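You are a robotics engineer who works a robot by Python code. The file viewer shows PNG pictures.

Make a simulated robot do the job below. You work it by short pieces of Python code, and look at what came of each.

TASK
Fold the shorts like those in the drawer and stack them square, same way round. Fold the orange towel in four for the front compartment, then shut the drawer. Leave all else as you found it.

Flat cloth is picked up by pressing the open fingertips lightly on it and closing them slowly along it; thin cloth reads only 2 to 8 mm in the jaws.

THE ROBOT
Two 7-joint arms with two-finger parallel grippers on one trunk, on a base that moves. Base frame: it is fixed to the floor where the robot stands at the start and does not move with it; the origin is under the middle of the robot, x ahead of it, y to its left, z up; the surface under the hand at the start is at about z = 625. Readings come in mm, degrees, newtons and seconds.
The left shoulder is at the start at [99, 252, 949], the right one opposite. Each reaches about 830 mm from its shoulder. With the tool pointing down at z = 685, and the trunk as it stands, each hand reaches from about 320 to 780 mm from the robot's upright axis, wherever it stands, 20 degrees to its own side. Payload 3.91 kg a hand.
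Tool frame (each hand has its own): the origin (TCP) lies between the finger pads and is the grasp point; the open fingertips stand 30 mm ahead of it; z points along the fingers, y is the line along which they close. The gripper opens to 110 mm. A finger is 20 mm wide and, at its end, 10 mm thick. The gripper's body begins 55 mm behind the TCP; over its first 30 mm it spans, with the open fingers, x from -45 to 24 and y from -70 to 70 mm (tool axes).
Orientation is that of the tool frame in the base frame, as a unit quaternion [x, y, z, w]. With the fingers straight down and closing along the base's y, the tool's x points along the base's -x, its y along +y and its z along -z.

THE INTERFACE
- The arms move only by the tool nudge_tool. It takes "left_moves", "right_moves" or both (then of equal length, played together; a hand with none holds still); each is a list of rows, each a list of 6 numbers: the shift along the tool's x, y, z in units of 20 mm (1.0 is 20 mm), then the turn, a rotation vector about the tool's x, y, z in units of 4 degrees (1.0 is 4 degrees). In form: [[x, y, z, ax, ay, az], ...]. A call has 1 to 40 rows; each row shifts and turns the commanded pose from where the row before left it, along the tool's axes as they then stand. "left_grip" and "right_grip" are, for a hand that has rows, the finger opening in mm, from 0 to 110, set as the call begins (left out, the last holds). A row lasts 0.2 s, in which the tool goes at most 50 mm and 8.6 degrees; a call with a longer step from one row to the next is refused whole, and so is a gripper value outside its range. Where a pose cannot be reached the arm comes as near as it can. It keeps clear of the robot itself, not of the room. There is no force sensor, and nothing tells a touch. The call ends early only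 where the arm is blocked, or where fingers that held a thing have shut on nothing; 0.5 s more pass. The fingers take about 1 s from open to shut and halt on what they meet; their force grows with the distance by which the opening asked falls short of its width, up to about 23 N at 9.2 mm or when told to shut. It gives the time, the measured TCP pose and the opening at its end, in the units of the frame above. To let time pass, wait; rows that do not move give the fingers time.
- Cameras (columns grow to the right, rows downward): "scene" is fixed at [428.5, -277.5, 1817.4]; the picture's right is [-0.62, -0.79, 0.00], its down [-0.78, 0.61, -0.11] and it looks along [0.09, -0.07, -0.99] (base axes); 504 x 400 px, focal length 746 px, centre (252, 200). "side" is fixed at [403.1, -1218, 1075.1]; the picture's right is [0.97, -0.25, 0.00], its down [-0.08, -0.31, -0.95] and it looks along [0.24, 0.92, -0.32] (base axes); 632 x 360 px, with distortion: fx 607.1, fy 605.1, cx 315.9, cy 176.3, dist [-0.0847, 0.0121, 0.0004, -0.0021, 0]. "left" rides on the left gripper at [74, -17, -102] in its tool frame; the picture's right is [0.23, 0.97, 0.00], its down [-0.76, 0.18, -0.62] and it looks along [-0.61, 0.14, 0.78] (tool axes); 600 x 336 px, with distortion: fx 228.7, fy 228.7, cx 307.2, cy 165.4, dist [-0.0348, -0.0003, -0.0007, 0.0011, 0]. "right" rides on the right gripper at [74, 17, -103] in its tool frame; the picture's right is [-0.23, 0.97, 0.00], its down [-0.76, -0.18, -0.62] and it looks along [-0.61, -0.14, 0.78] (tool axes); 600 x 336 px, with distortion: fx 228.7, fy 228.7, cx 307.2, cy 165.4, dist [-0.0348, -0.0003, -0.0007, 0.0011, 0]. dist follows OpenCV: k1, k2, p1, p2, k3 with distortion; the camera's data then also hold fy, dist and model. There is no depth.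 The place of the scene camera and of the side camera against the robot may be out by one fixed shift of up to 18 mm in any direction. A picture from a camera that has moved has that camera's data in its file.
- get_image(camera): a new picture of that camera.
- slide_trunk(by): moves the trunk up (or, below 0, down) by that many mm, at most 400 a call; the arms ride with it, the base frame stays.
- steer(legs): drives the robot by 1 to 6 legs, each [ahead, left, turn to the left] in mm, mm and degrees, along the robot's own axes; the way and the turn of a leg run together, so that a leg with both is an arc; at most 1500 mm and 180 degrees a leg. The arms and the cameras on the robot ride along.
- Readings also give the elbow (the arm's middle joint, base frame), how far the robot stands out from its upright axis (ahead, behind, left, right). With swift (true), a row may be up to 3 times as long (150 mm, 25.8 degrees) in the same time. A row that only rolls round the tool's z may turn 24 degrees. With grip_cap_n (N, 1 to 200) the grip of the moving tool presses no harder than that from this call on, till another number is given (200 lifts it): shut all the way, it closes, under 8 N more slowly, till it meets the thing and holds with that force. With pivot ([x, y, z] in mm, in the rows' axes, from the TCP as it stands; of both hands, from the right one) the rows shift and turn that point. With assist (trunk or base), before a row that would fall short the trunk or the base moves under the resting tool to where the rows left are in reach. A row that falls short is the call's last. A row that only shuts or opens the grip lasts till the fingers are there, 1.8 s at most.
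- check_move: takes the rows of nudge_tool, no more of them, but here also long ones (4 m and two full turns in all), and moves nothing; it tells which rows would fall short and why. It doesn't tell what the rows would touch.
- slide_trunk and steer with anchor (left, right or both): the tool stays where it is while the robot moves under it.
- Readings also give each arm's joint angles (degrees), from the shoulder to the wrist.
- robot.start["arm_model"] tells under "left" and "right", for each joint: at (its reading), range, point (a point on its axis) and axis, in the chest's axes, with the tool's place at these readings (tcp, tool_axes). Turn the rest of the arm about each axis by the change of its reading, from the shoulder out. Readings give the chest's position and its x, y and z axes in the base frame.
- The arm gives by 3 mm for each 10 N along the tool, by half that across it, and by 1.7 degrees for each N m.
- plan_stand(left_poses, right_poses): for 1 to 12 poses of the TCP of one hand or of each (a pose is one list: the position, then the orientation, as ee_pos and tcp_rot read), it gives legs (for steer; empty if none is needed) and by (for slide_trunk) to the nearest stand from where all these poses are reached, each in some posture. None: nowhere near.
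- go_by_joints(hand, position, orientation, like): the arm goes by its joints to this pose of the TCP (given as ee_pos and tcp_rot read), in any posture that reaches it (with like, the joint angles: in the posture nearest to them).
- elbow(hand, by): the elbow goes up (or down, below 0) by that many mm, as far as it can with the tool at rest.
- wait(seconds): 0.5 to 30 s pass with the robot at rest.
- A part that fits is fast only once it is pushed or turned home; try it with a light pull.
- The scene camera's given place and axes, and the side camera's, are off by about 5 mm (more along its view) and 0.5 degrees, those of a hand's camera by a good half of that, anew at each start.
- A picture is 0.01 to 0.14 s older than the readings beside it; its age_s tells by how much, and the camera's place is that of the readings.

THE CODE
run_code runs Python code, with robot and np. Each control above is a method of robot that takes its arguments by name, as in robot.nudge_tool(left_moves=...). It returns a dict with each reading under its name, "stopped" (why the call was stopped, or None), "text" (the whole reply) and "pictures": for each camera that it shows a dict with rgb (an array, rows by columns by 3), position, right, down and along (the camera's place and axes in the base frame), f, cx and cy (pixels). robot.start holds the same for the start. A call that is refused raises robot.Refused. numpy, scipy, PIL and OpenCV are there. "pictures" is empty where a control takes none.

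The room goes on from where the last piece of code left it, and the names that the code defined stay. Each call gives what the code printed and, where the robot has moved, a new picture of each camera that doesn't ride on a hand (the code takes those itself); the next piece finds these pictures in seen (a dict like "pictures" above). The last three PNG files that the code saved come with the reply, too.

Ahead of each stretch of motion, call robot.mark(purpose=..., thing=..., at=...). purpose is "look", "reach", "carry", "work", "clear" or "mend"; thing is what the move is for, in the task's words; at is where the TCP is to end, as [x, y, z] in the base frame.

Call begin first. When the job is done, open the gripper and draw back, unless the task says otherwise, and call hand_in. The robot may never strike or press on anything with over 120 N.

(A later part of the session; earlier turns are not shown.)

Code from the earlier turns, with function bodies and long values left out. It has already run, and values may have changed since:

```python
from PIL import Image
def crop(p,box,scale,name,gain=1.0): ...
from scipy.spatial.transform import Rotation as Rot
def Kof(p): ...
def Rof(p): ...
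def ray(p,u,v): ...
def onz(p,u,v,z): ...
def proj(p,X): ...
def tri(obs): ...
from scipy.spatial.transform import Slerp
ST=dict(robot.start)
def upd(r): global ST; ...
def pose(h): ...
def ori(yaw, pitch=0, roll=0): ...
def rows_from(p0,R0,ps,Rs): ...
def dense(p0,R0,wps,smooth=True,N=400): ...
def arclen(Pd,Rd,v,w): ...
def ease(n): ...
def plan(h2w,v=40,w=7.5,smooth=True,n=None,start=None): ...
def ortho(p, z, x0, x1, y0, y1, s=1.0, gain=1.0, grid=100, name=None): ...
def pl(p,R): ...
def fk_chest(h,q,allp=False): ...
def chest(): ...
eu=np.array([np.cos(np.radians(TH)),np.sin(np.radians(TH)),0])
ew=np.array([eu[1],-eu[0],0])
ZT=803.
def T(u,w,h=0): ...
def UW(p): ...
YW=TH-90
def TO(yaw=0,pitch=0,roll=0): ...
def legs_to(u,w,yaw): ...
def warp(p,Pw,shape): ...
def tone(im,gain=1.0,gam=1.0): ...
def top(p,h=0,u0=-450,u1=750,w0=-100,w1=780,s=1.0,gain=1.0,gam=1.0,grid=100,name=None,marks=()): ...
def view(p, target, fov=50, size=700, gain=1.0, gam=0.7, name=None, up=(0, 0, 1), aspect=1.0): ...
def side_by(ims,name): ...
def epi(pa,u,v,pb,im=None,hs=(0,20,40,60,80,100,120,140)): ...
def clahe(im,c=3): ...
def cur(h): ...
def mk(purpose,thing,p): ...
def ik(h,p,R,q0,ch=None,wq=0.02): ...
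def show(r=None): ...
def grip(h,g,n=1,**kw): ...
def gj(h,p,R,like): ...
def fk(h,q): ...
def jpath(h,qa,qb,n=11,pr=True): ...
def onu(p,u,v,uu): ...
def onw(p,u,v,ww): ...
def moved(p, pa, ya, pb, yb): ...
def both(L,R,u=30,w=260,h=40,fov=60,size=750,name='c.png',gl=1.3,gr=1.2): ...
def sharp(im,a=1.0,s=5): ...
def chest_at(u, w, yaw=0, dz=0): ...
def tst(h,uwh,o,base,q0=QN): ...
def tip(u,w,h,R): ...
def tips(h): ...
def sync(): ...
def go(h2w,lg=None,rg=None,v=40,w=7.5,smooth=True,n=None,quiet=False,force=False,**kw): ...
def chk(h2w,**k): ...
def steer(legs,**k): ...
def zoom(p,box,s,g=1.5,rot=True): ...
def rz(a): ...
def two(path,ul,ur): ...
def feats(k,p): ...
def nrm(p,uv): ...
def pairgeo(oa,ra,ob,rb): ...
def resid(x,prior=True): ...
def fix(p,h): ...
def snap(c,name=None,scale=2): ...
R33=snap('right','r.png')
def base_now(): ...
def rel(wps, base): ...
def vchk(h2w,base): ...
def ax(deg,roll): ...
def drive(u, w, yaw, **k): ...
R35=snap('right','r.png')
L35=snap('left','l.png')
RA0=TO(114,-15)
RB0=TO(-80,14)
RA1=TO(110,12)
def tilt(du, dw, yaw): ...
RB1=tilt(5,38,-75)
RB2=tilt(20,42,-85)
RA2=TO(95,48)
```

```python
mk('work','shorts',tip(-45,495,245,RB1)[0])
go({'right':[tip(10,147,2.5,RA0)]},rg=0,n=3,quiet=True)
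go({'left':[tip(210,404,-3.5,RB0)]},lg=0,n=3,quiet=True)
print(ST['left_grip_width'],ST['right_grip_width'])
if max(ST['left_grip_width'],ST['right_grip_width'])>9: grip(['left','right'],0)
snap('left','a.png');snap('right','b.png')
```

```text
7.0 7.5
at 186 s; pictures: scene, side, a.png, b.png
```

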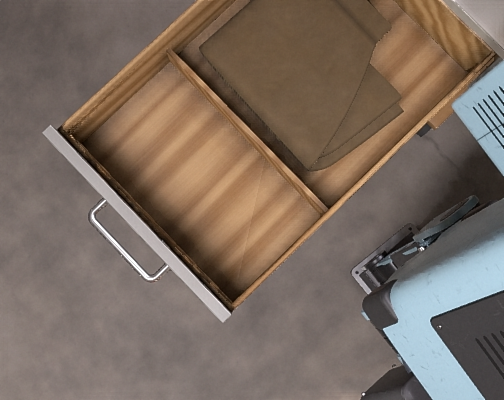

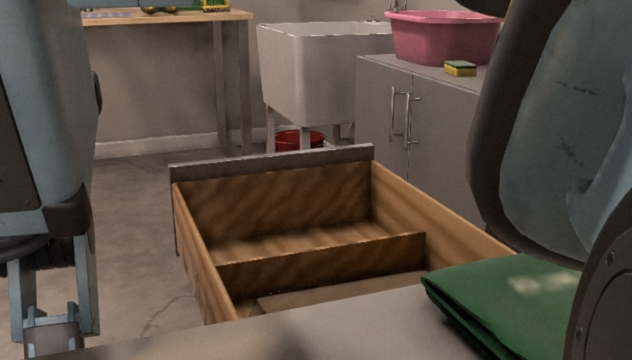

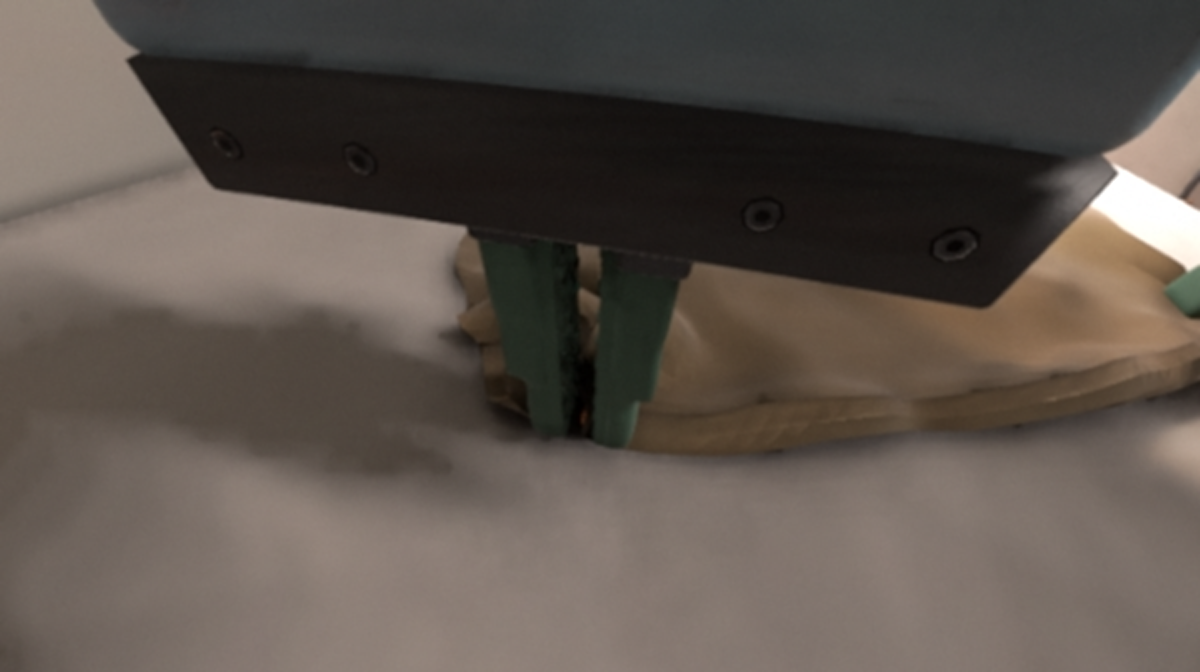

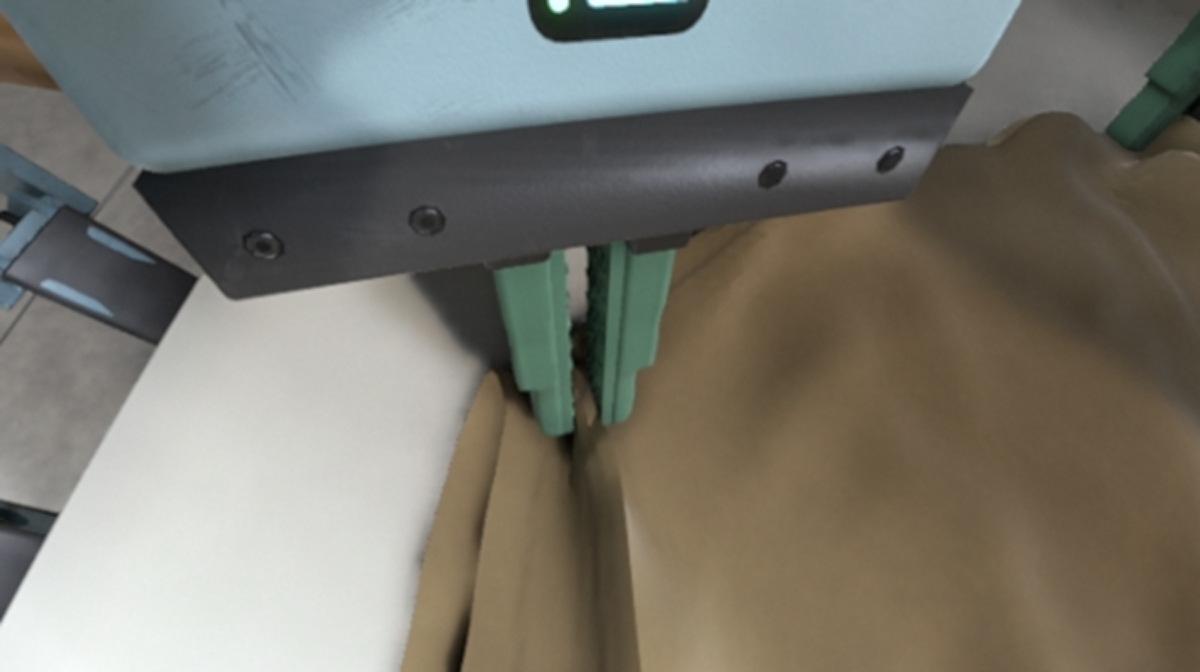

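```python
def sl(Ra,Rb,t): return Slerp([0,1],Rot.concatenate([Ra,Rb]))(t)
go({'left':[tip(110,440,135,sl(RB0,RB1,.5)),tip(-40,493,240,RB1)],'right':[tip(-55,172,85,sl(RA0,RA1,.5)),tip(-148,204,148,RA1)]},v=26,w=6)
drive(-80,-140,-28,anchor='both')
snap('left','a.png');snap('right','b.png')
```

```text
left uwh [-42.4 473.9 263.8] z [0.07, 0.62, -0.78] y [0.23, 0.75, 0.62] grip 3.8 q [132.0, 13.0, -104.0, 71.0, 71.0, -74.0, -5.0] elb [205.5 192.9 426.9]
right uwh [-153.6  205.3  177.2] z [0.19, -0.07, -0.98] y [-0.34, -0.94, 0.0] grip 6.0 q [118.0, 28.0, -89.0, 105.0, 100.0, -83.0, -42.0] elb [-465.5   79.3  354.1]
t 189.2 base [ -33.9 -228.3] -8.6 trunk [-409.0, 105.0] stopped None
off cmd {'left': [-0.3, -0.6, 0.2], 'right': [0.2, -0.8, -0.1]}
left uwh [-46.6 474.7 263.5] z [0.07, 0.62, -0.78] y [0.23, 0.75, 0.62] grip 3.8 q [143.0, 56.0, -110.0, 120.0, 66.0, -90.0, 16.0] elb [247.2 326.6 429.9]
right uwh [-156.5  204.8  177.8] z [0.19, -0.07, -0.98] y [-0.33, -0.94, 0.0] grip 6.0 q [118.0, 2.0, -89.0, 103.0, 100.0, -81.0, -38.0] elb [-476.    94.4  359. ]
t 192.7 base [ -80.6 -144.2] -28.4 trunk [-409.0, 105.0] stopped None
at 193 s; pictures: scene, side, a.png, b.png
```

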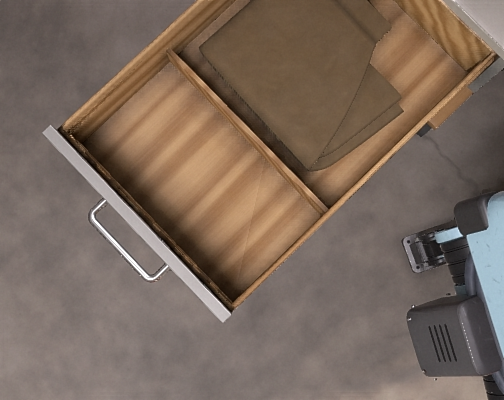

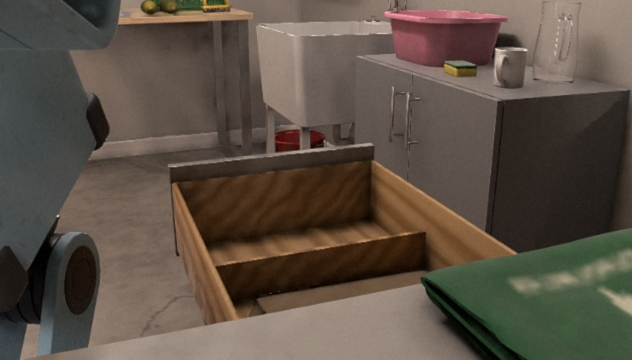

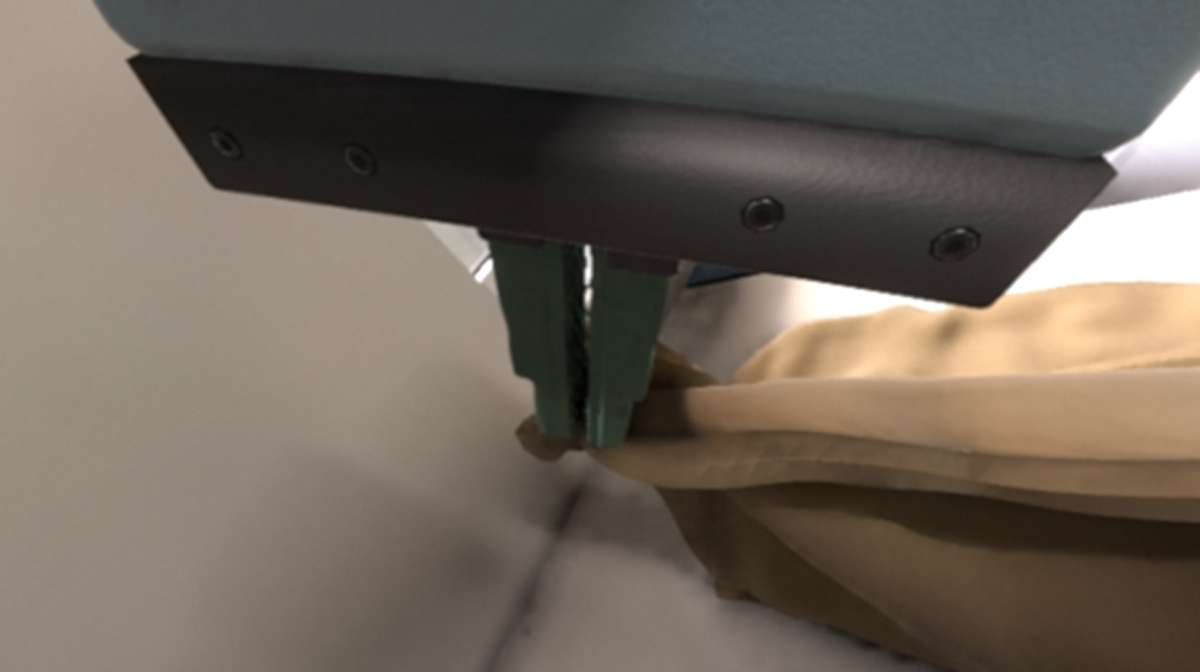

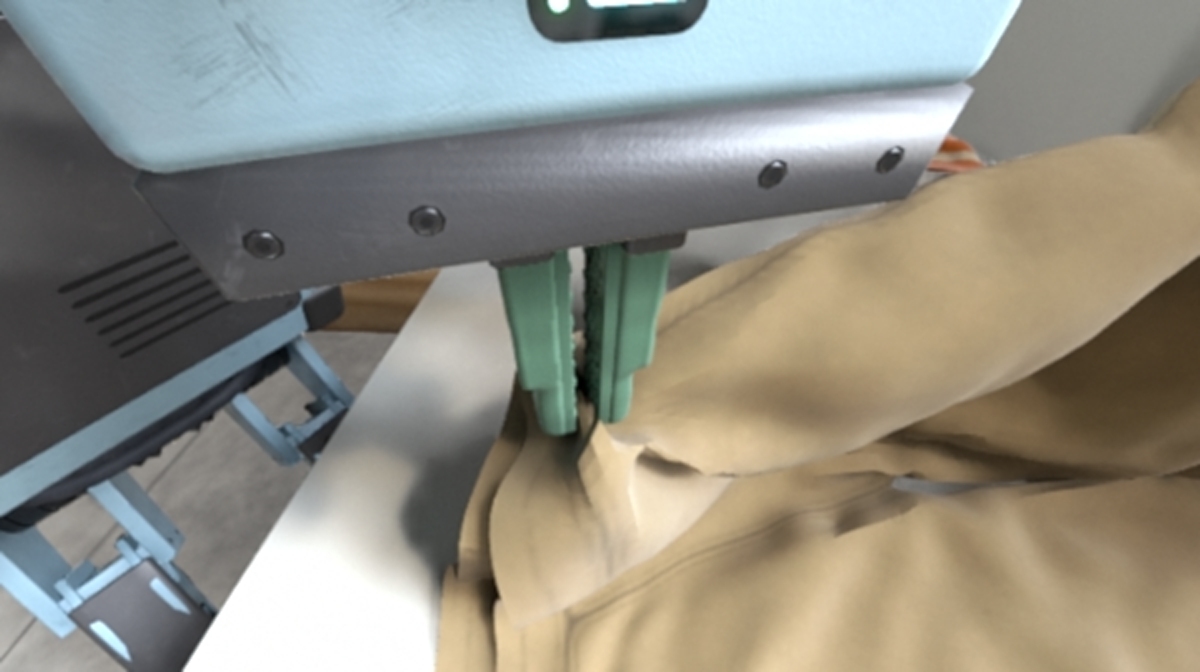

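```python
L36=snap('left'); R36=snap('right')
mk('work','shorts',tip(-293,565,30,RB2)[0])
go({'left':[tip(-175,535,150,sl(RB1,RB2,.55)),tip(-280,562,50,RB2)],'right':[tip(-230,228,95,sl(RA1,RA2,.55)),tip(-290,243,42,RA2)]},v=26,w=6)
L37=snap('left','l.png'); R37=snap('right','r.png')
side_by([top(L36,5,-400,80,60,700,1.5,gam=.8,grid=50),top(L37,5,-400,80,60,700,1.5,gam=.8,grid=50)],'b.png')
```

```text
left uwh [-288.   542.3   70.8] z [0.26, 0.65, -0.72] y [-0.01, 0.75, 0.67] grip 3.8 q [112.0, 1.0, -115.0, 49.0, 59.0, -80.0, 2.0] elb [-66.2 315.1 310. ]
right uwh [-312.4  245.3   61.7] z [0.74, -0.07, -0.67] y [-0.09, -1.0, -0.0] grip 4.2 q [91.0, 28.0, -80.0, 87.0, 114.0, -70.0, -76.0] elb [-579.8  -21.7  218.8]
t 196.6 base [ -80.7 -144.1] -28.4 trunk [-409.0, 105.0] stopped None
off cmd {'left': [-0.1, -0.3, -0.7], 'right': [-0.2, 0.3, -0.4]}
at 197 s; pictures: scene, side, l.png, r.png, b.png
```

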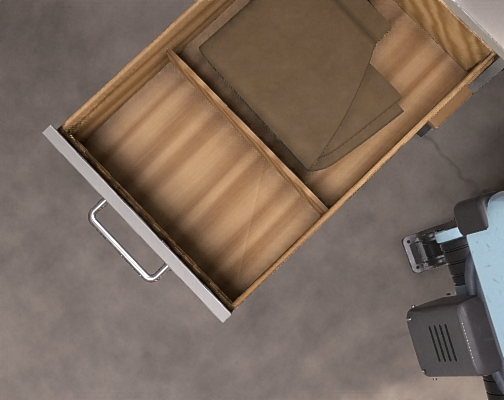

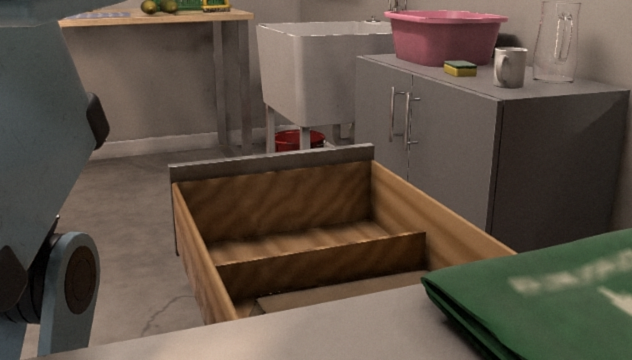

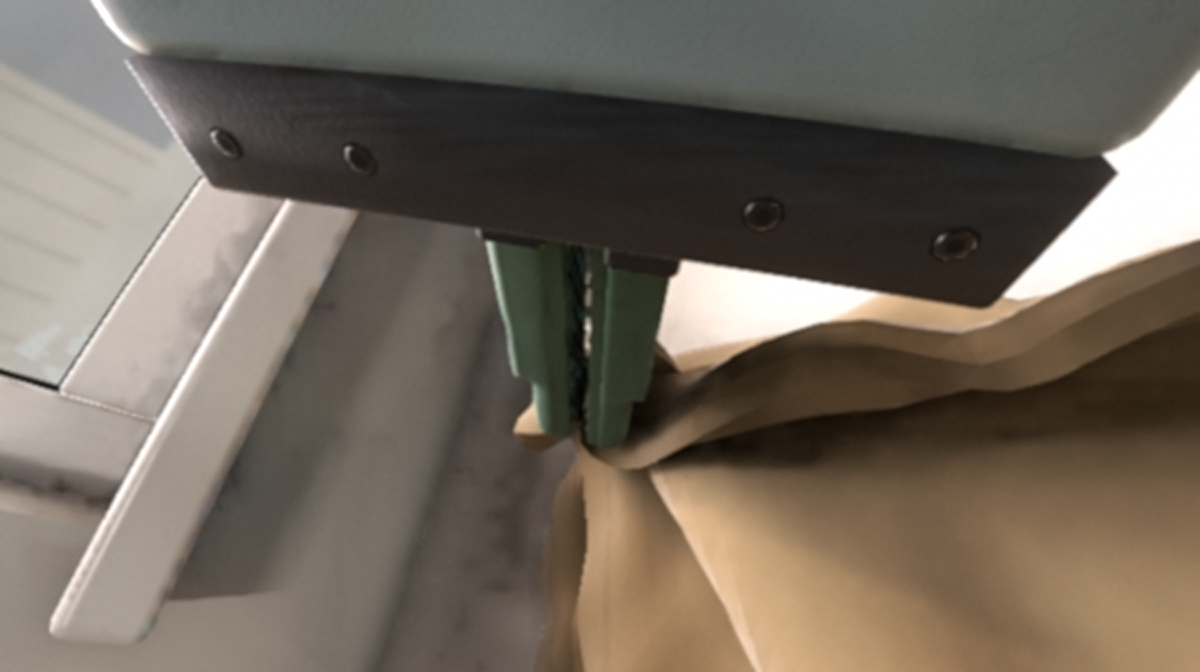

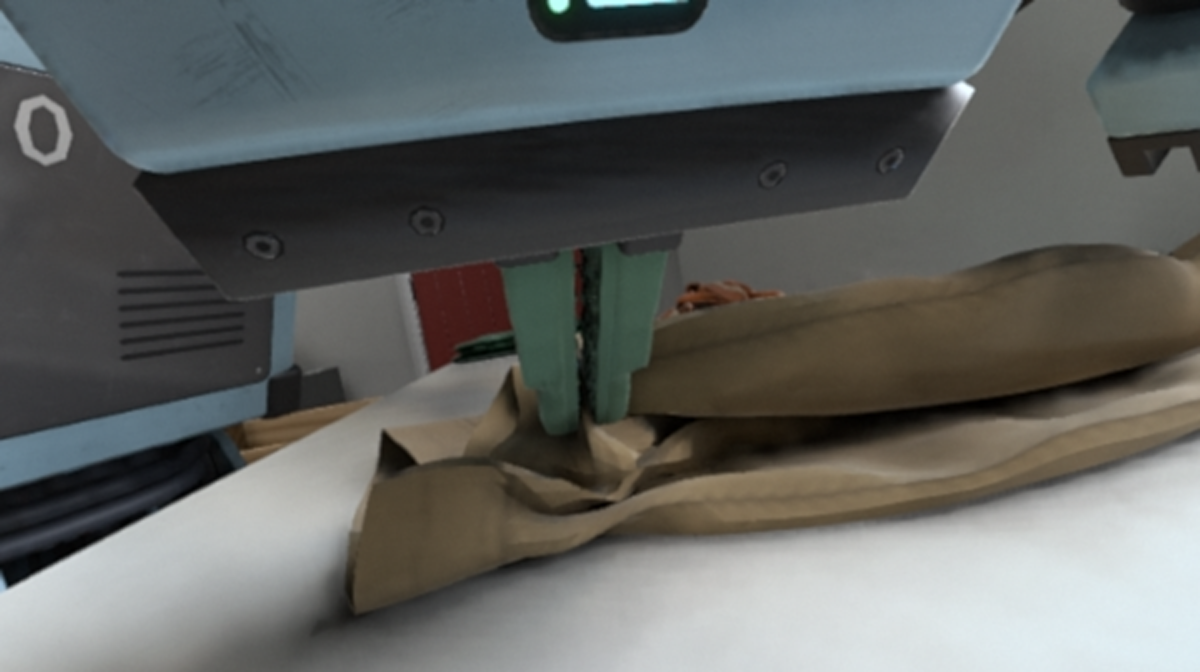

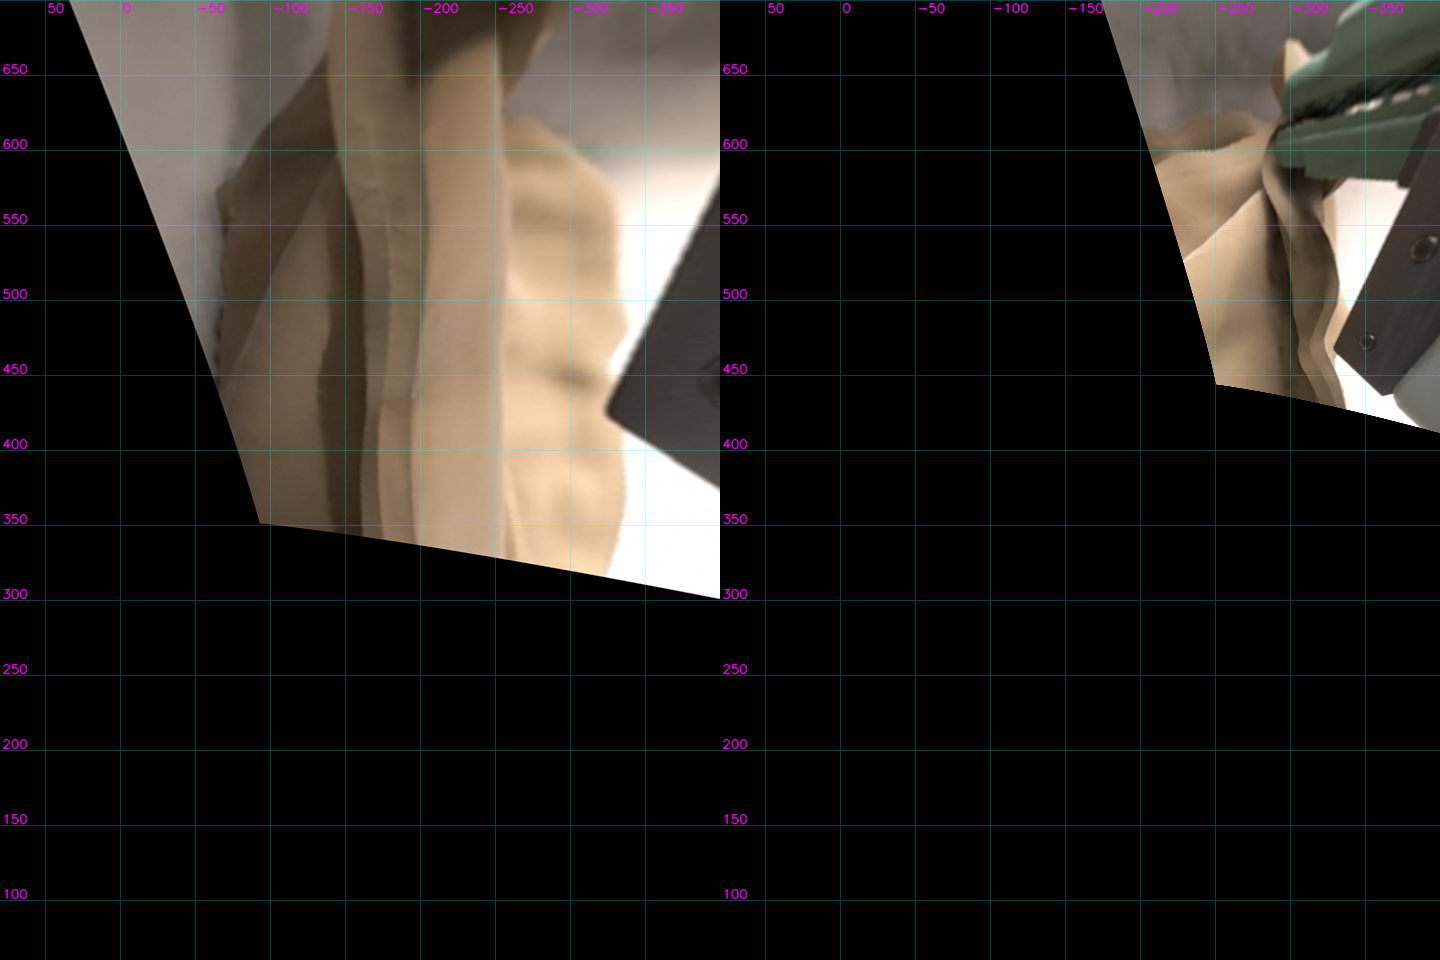

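```python
RB3=tilt(32,48,-90); RA3=TO(95,54)
a={'left':[tip(-316,568,32,RB3)],'right':[tip(-314,243,30,RA3)]}
try: go(a,v=14,w=5)
except RuntimeError as e:
    print(e); RB3=tilt(22,50,-90); go({'left':[tip(-316,568,32,RB3)],'right':[tip(-314,243,30,RA3)]},v=14,w=5)
grip(['left','right'],36)
snap('left','l.png'); snap('right','r.png')
```

```text
left hand would fall short: row 4, 5 (row 4: the arm is stretched; short by 12.0 mm and 3.0 degrees; the last pose is in reach with the trunk moved by -100.0 mm; with assist the robot looks for a place from which the rows are in reach)
left uwh [-323.5  545.    50.4] z [0.25, 0.74, -0.62] y [-0.11, 0.66, 0.74] grip 3.8 q [106.0, -10.0, -118.0, 30.0, 54.0, -74.0, -3.0] elb [-114.7  268.7  272.9]
right uwh [-338.2  245.7   47.4] z [0.8, -0.07, -0.59] y [-0.09, -1.0, -0.0] grip 4.2 q [87.0, 29.0, -77.0, 81.0, 119.0, -73.0, -85.0] elb [-579.7  -33.8  201.9]
t 198.3 base [ -80.7 -144.1] -28.4 trunk [-409.0, 105.0] stopped None
off cmd {'left': [0.0, -0.8, -0.3], 'right': [0.0, 0.6, -0.2]}
grip [35.5, 36.2] None
at 203 s; pictures: scene, side, l.png, r.png
```

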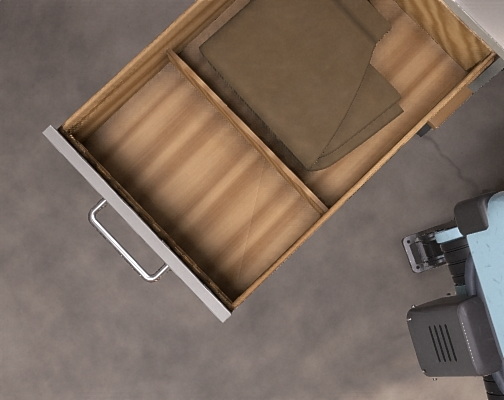

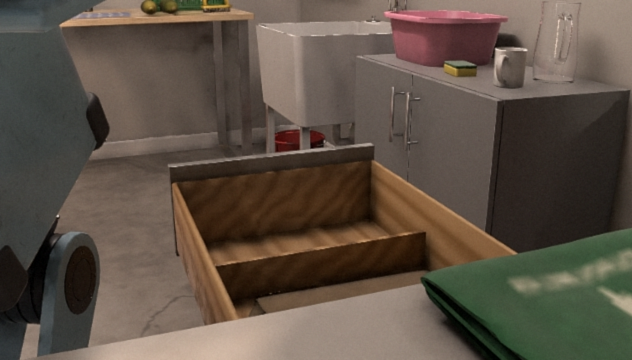

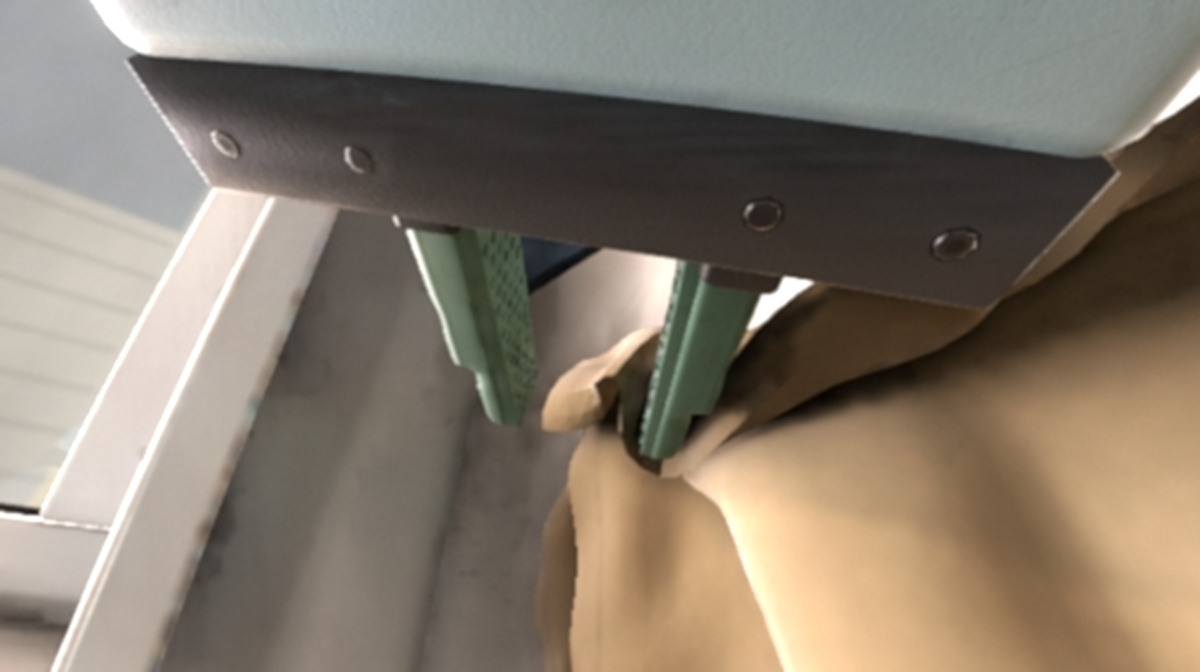

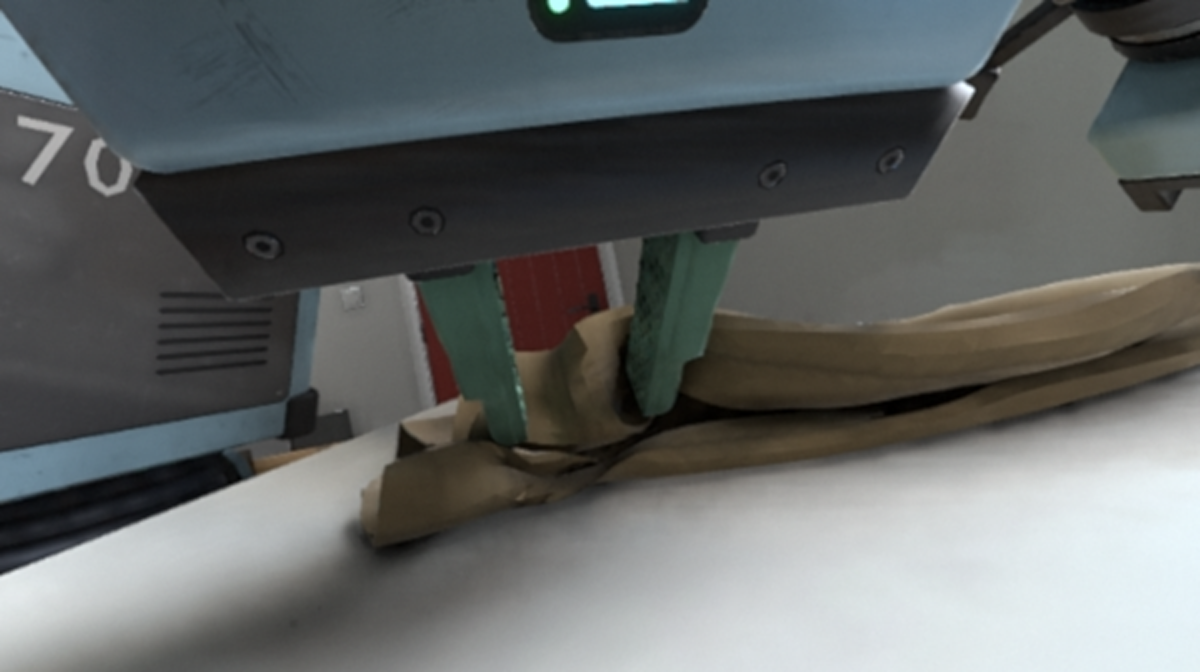

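```python
mk('clear','shorts',T(-300,250,330))
go({'left':[tip(-325,555,90,RB3),(T(-90,420,330),TO(-75,-2))],'right':[tip(-345,245,80,TO(95,45)),(T(-340,230,300),TO(55,0))]},lg=110,rg=110)
L38=snap('left','l.png'); R38=snap('right')
side_by([top(L38,10,-420,40,60,700,1.6,gam=.8,grid=50),top(R38,10,-420,40,60,700,1.6,gam=.8,grid=50)],'b.png')
```

```text
left uwh [-90.3 419.5 330.2] z [0.03, -0.0, -1.0] y [0.26, 0.97, 0.0] grip 110.0 q [139.0, 46.0, -92.0, 96.0, 108.0, -105.0, 5.0] elb [191.3 342.2 443.1]
right uwh [-340.5  230.1  299.7] z [-0.0, -0.0, -1.0] y [0.57, -0.82, 0.0] grip 109.8 q [134.0, 21.0, -88.0, 99.0, 109.0, -96.0, -4.0] elb [-558.3   15.6  447. ]
t 206.5 base [ -80.7 -144.1] -28.4 trunk [-409.0, 105.0] stopped None
off cmd {'left': [-0.3, -0.5, 0.2], 'right': [-0.5, 0.1, -0.3]}
at 206 s; pictures: scene, side, l.png, b.png
```

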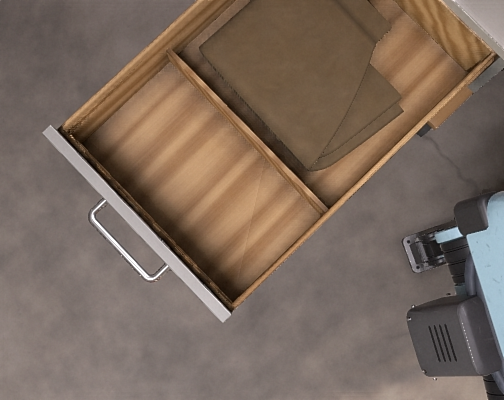

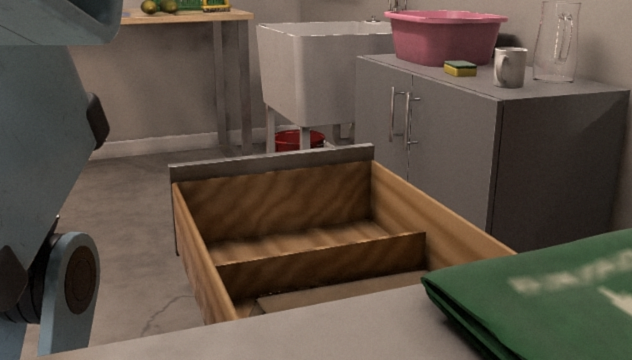

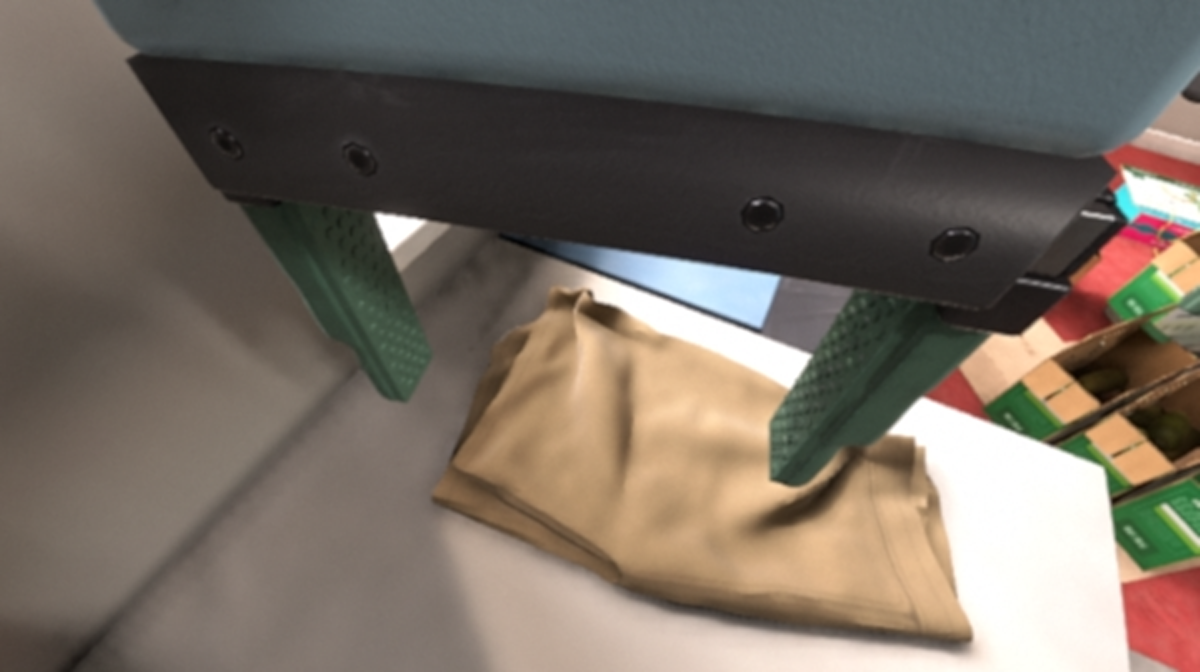

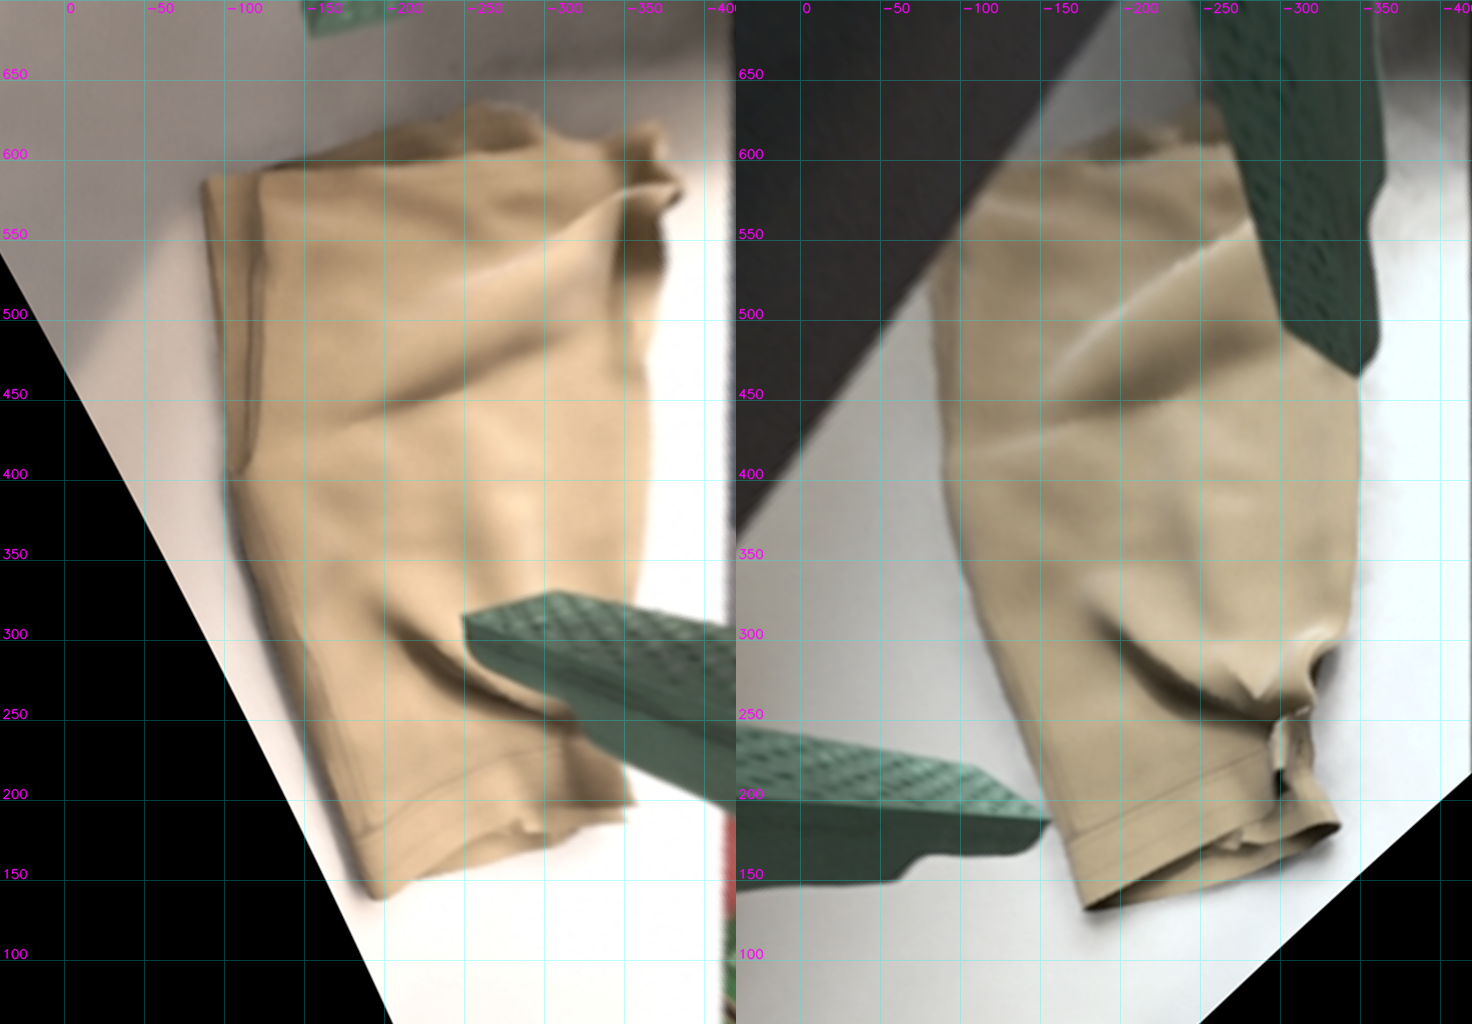

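```python
va=view(L38,T(-290,210,25),22,700,1.0,up=ew); vb=view(R38,T(-290,210,25),28,700,1.0,up=ew)
side_by([sharp(clahe(va['rgb'],2)),sharp(clahe(vb['rgb'],2))],'a.png')
vc=view(L38,T(-310,570,25),24,700,1.0,up=ew); Image.fromarray(sharp(clahe(vc['rgb'],2))).save('b.png')
```

```text
at 206 s; pictures: a.png, b.png
```

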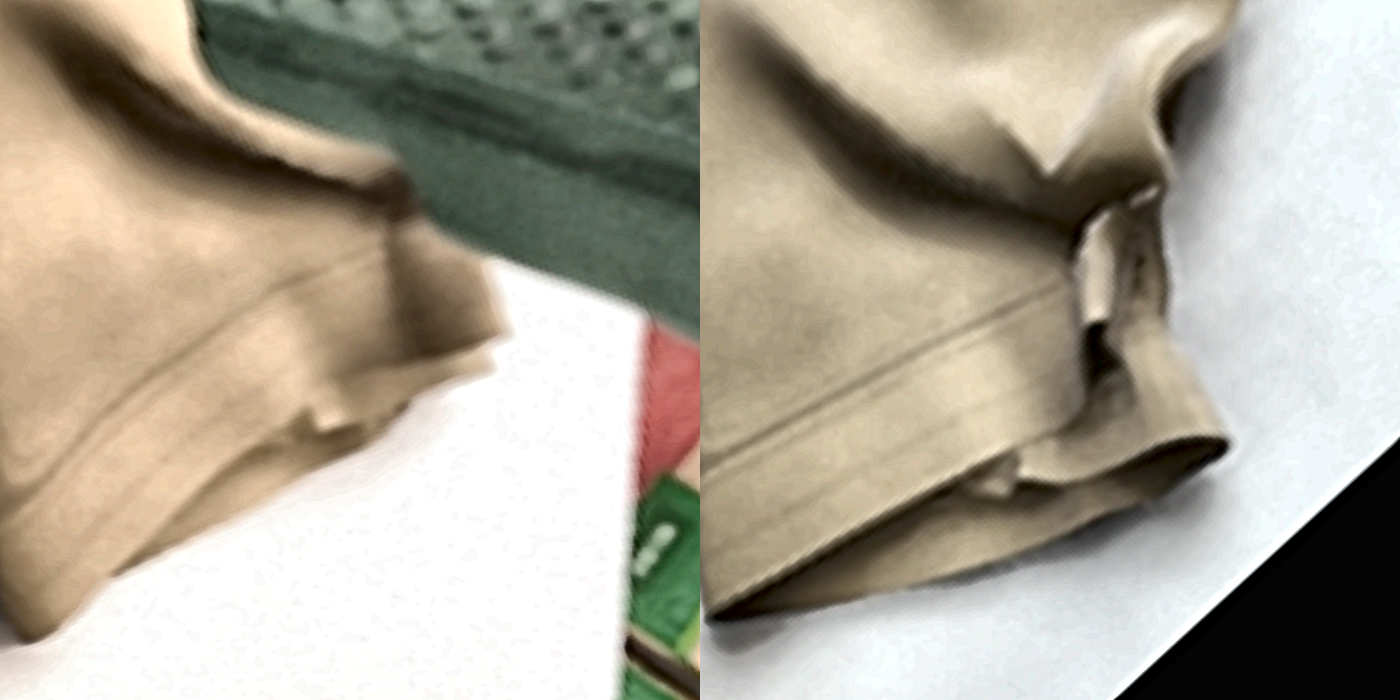

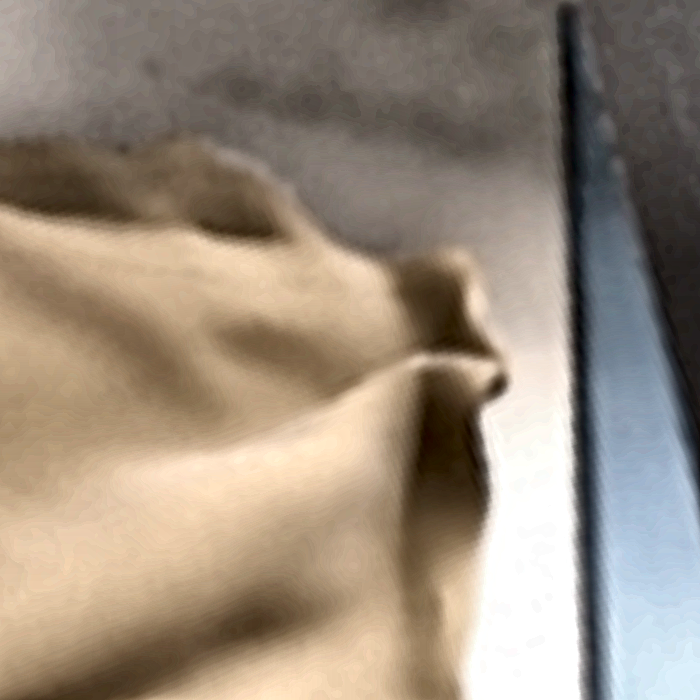

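```python
for a_,b_ in [((508,335),(397,325)),((445,240),(400,215)),((493,368),(528,445)),((40,638),(8,618)),((405,350),(385,410))]:
    X,e=tri([(va,*a_),(vb,*b_)]); print(UW(X),e)
print([UW(onz(vc,465,255,ZT+h)) for h in(30,45,60)])
mk('reach','corners of the shorts',T(-300,220,70))
go({'left':[(T(-300,500,170),TO(-15,30))],'right':[(T(-300,195,175),TO(10,8))]},lg=50,rg=44)
L39=snap('left','l.png'); R39=snap('right','r.png')
```

```text
[-314.8  216.6   62.8] [5.0, 5.0]
[-308.9  244.3   43.7] [0.3, 0.3]
[-341.7  187.5   20.8] [5.0, 5.0]
[-189.5  139.1   24. ] [6.9, 6.9]
[-304.4  199.8   26.5] [7.9, 7.9]
[array([-353.4,  611.4,   30. ]), array([-341.5,  603.2,   45. ]), array([-329.6,  594.9,   60. ])]
left uwh [-299.8  500.6  170.1] z [-0.13, 0.49, -0.87] y [0.97, 0.26, 0.0] grip 50.2 q [122.0, 18.0, -103.0, 77.0, 69.0, -73.0, 77.0] elb [ 25.3 354.4 376. ]
right uwh [-299.4  195.5  174.8] z [0.02, 0.14, -0.99] y [0.98, -0.17, 0.0] grip 44.0 q [127.0, 23.0, -98.0, 119.0, 91.0, -78.0, 57.0] elb [-570.8   19.5  401.8]
t 209.2 base [ -80.7 -144.1] -28.4 trunk [-409.0, 105.0] stopped None
off cmd {'left': [0.2, 0.6, 0.1], 'right': [0.6, 0.5, -0.2]}
at 209 s; pictures: scene, side, l.png, r.png
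```

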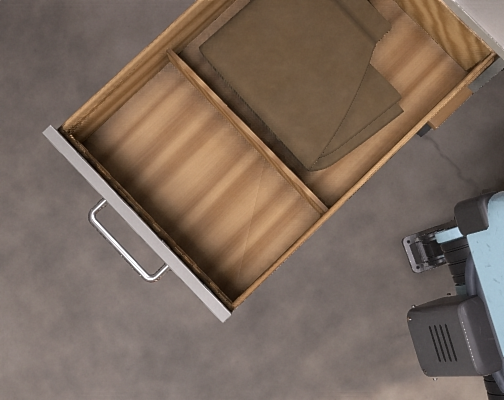

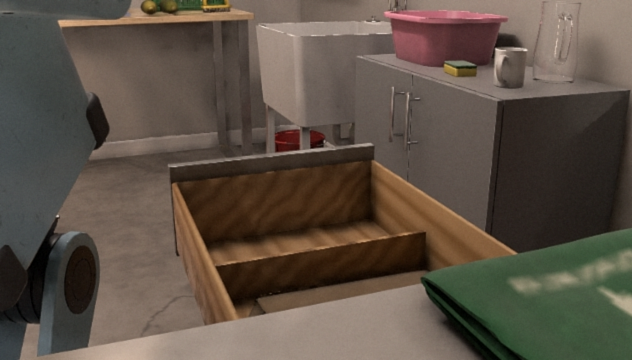

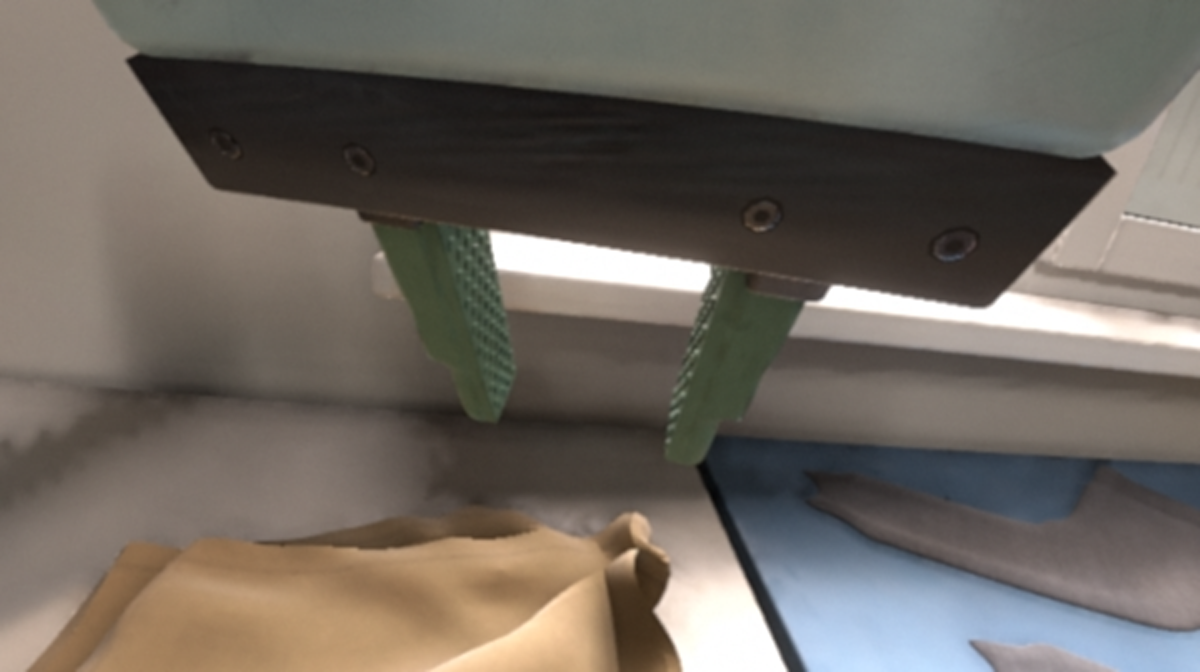

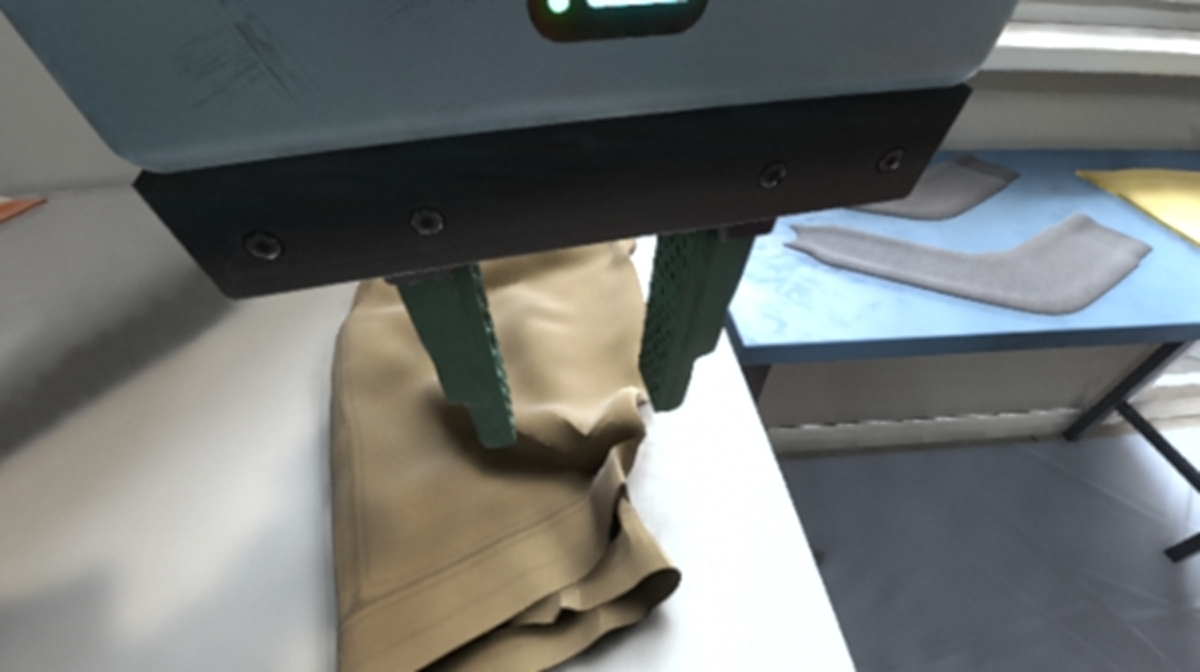

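```python
def rp(x,y): return (599.5-x/2+.25,335.5-y/2+.25)   # pixel of the turned double-size picture -> raw pixel
for n,o in [('fin top near',[(vb,397,325),(R39,*rp(623,484))]),('fin top far',[(vb,405,212),(R39,*rp(614,447))]),('low corner',[(vb,528,445),(R39,*rp(680,574))]),('fin foot',[(vb,385,410),(R39,*rp(598,565))]),('ridge',[(vb,348,172),(R39,*rp(586,434))]),
            ('hem top',[(vc,455,250),(L39,*rp(636,513))]),('hem dart',[(vc,505,380),(L39,*rp(668,568))]),('dart root',[(vc,420,355),(L39,*rp(605,568))])]:
    X,e=tri(o); print(n,UW(X),e)
Image.fromarray(zoom(L39,(240,0,340,100),8,1.1)).save('a.png')
```

```text
fin top near [-313.4  211.9   71.2] [1.0, 1.0]
fin top far [-312.1  242.9   55.1] [0.8, 0.8]
low corner [-339.6  183.8   30.5] [1.2, 1.2]
fin foot [-299.5  193.4   24.3] [0.6, 0.6]
ridge [-296.8  254.4   52.9] [0.1, 0.1]
hem top [-350.8  613.4   28.1] [0.1, 0.1]
hem dart [-358.6  563.9   40.2] [1.7, 1.7]
dart root [-327.3  567.1   36. ] [2.1, 2.1]
at 209 s; pictures: a.png
```

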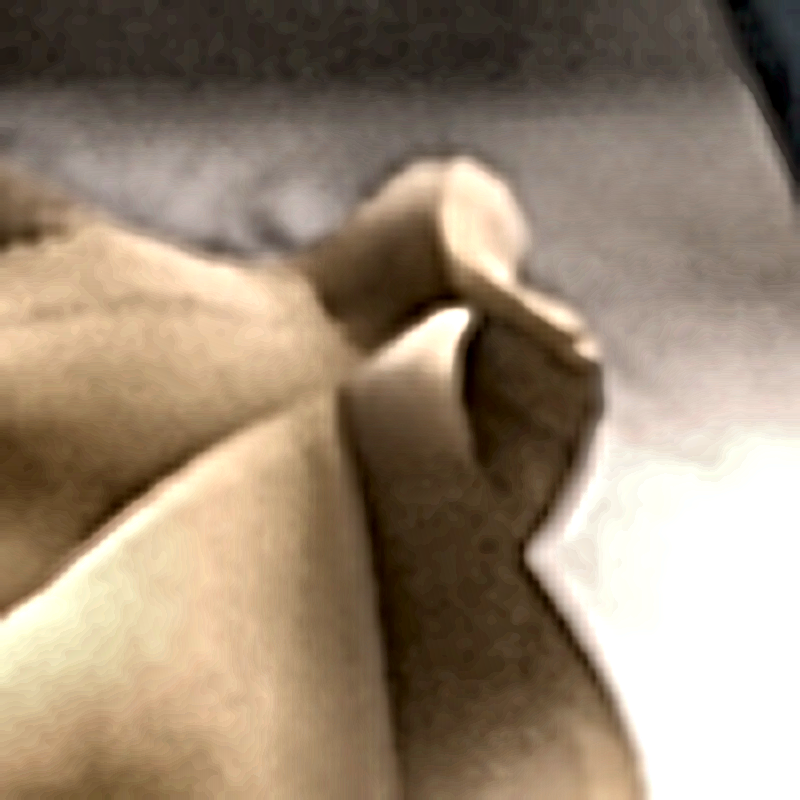

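```python
RLh=TO(-12,37); RRw=TO(10,6)
mk('reach','corners of the shorts',tip(-310,222,38,RRw)[0])
go({'left':[tip(-336,590,60,RLh),tip(-341,607,14,RLh)],'right':[tip(-310,218,95,RRw),tip(-310,222,38,RRw)]},v=25)
grip(['left','right'],0)
snap('left','l.png'); snap('right','r.png')
```

```text
left uwh [-337.4  589.4   38.9] z [-0.13, 0.59, -0.8] y [0.98, 0.21, -0.0] grip 50.2 q [105.0, -1.0, -104.0, 30.0, 63.0, -52.0, 64.0] elb [-72.9 303.4 274. ]
right uwh [-311.   219.4   68.1] z [0.02, 0.1, -0.99] y [0.99, -0.17, 0.0] grip 44.0 q [117.0, 20.0, -106.0, 110.0, 80.0, -71.0, 54.0] elb [-562.6   35.3  341.1]
t 211.4 base [ -80.7 -144.1] -28.4 trunk [-409.0, 105.0] stopped None
off cmd {'left': [-0.1, 0.1, 0.9], 'right': [-0.4, 0.5, 0.3]}
grip [2.0, 3.2] None
at 213 s; pictures: scene, side, l.png, r.png
```

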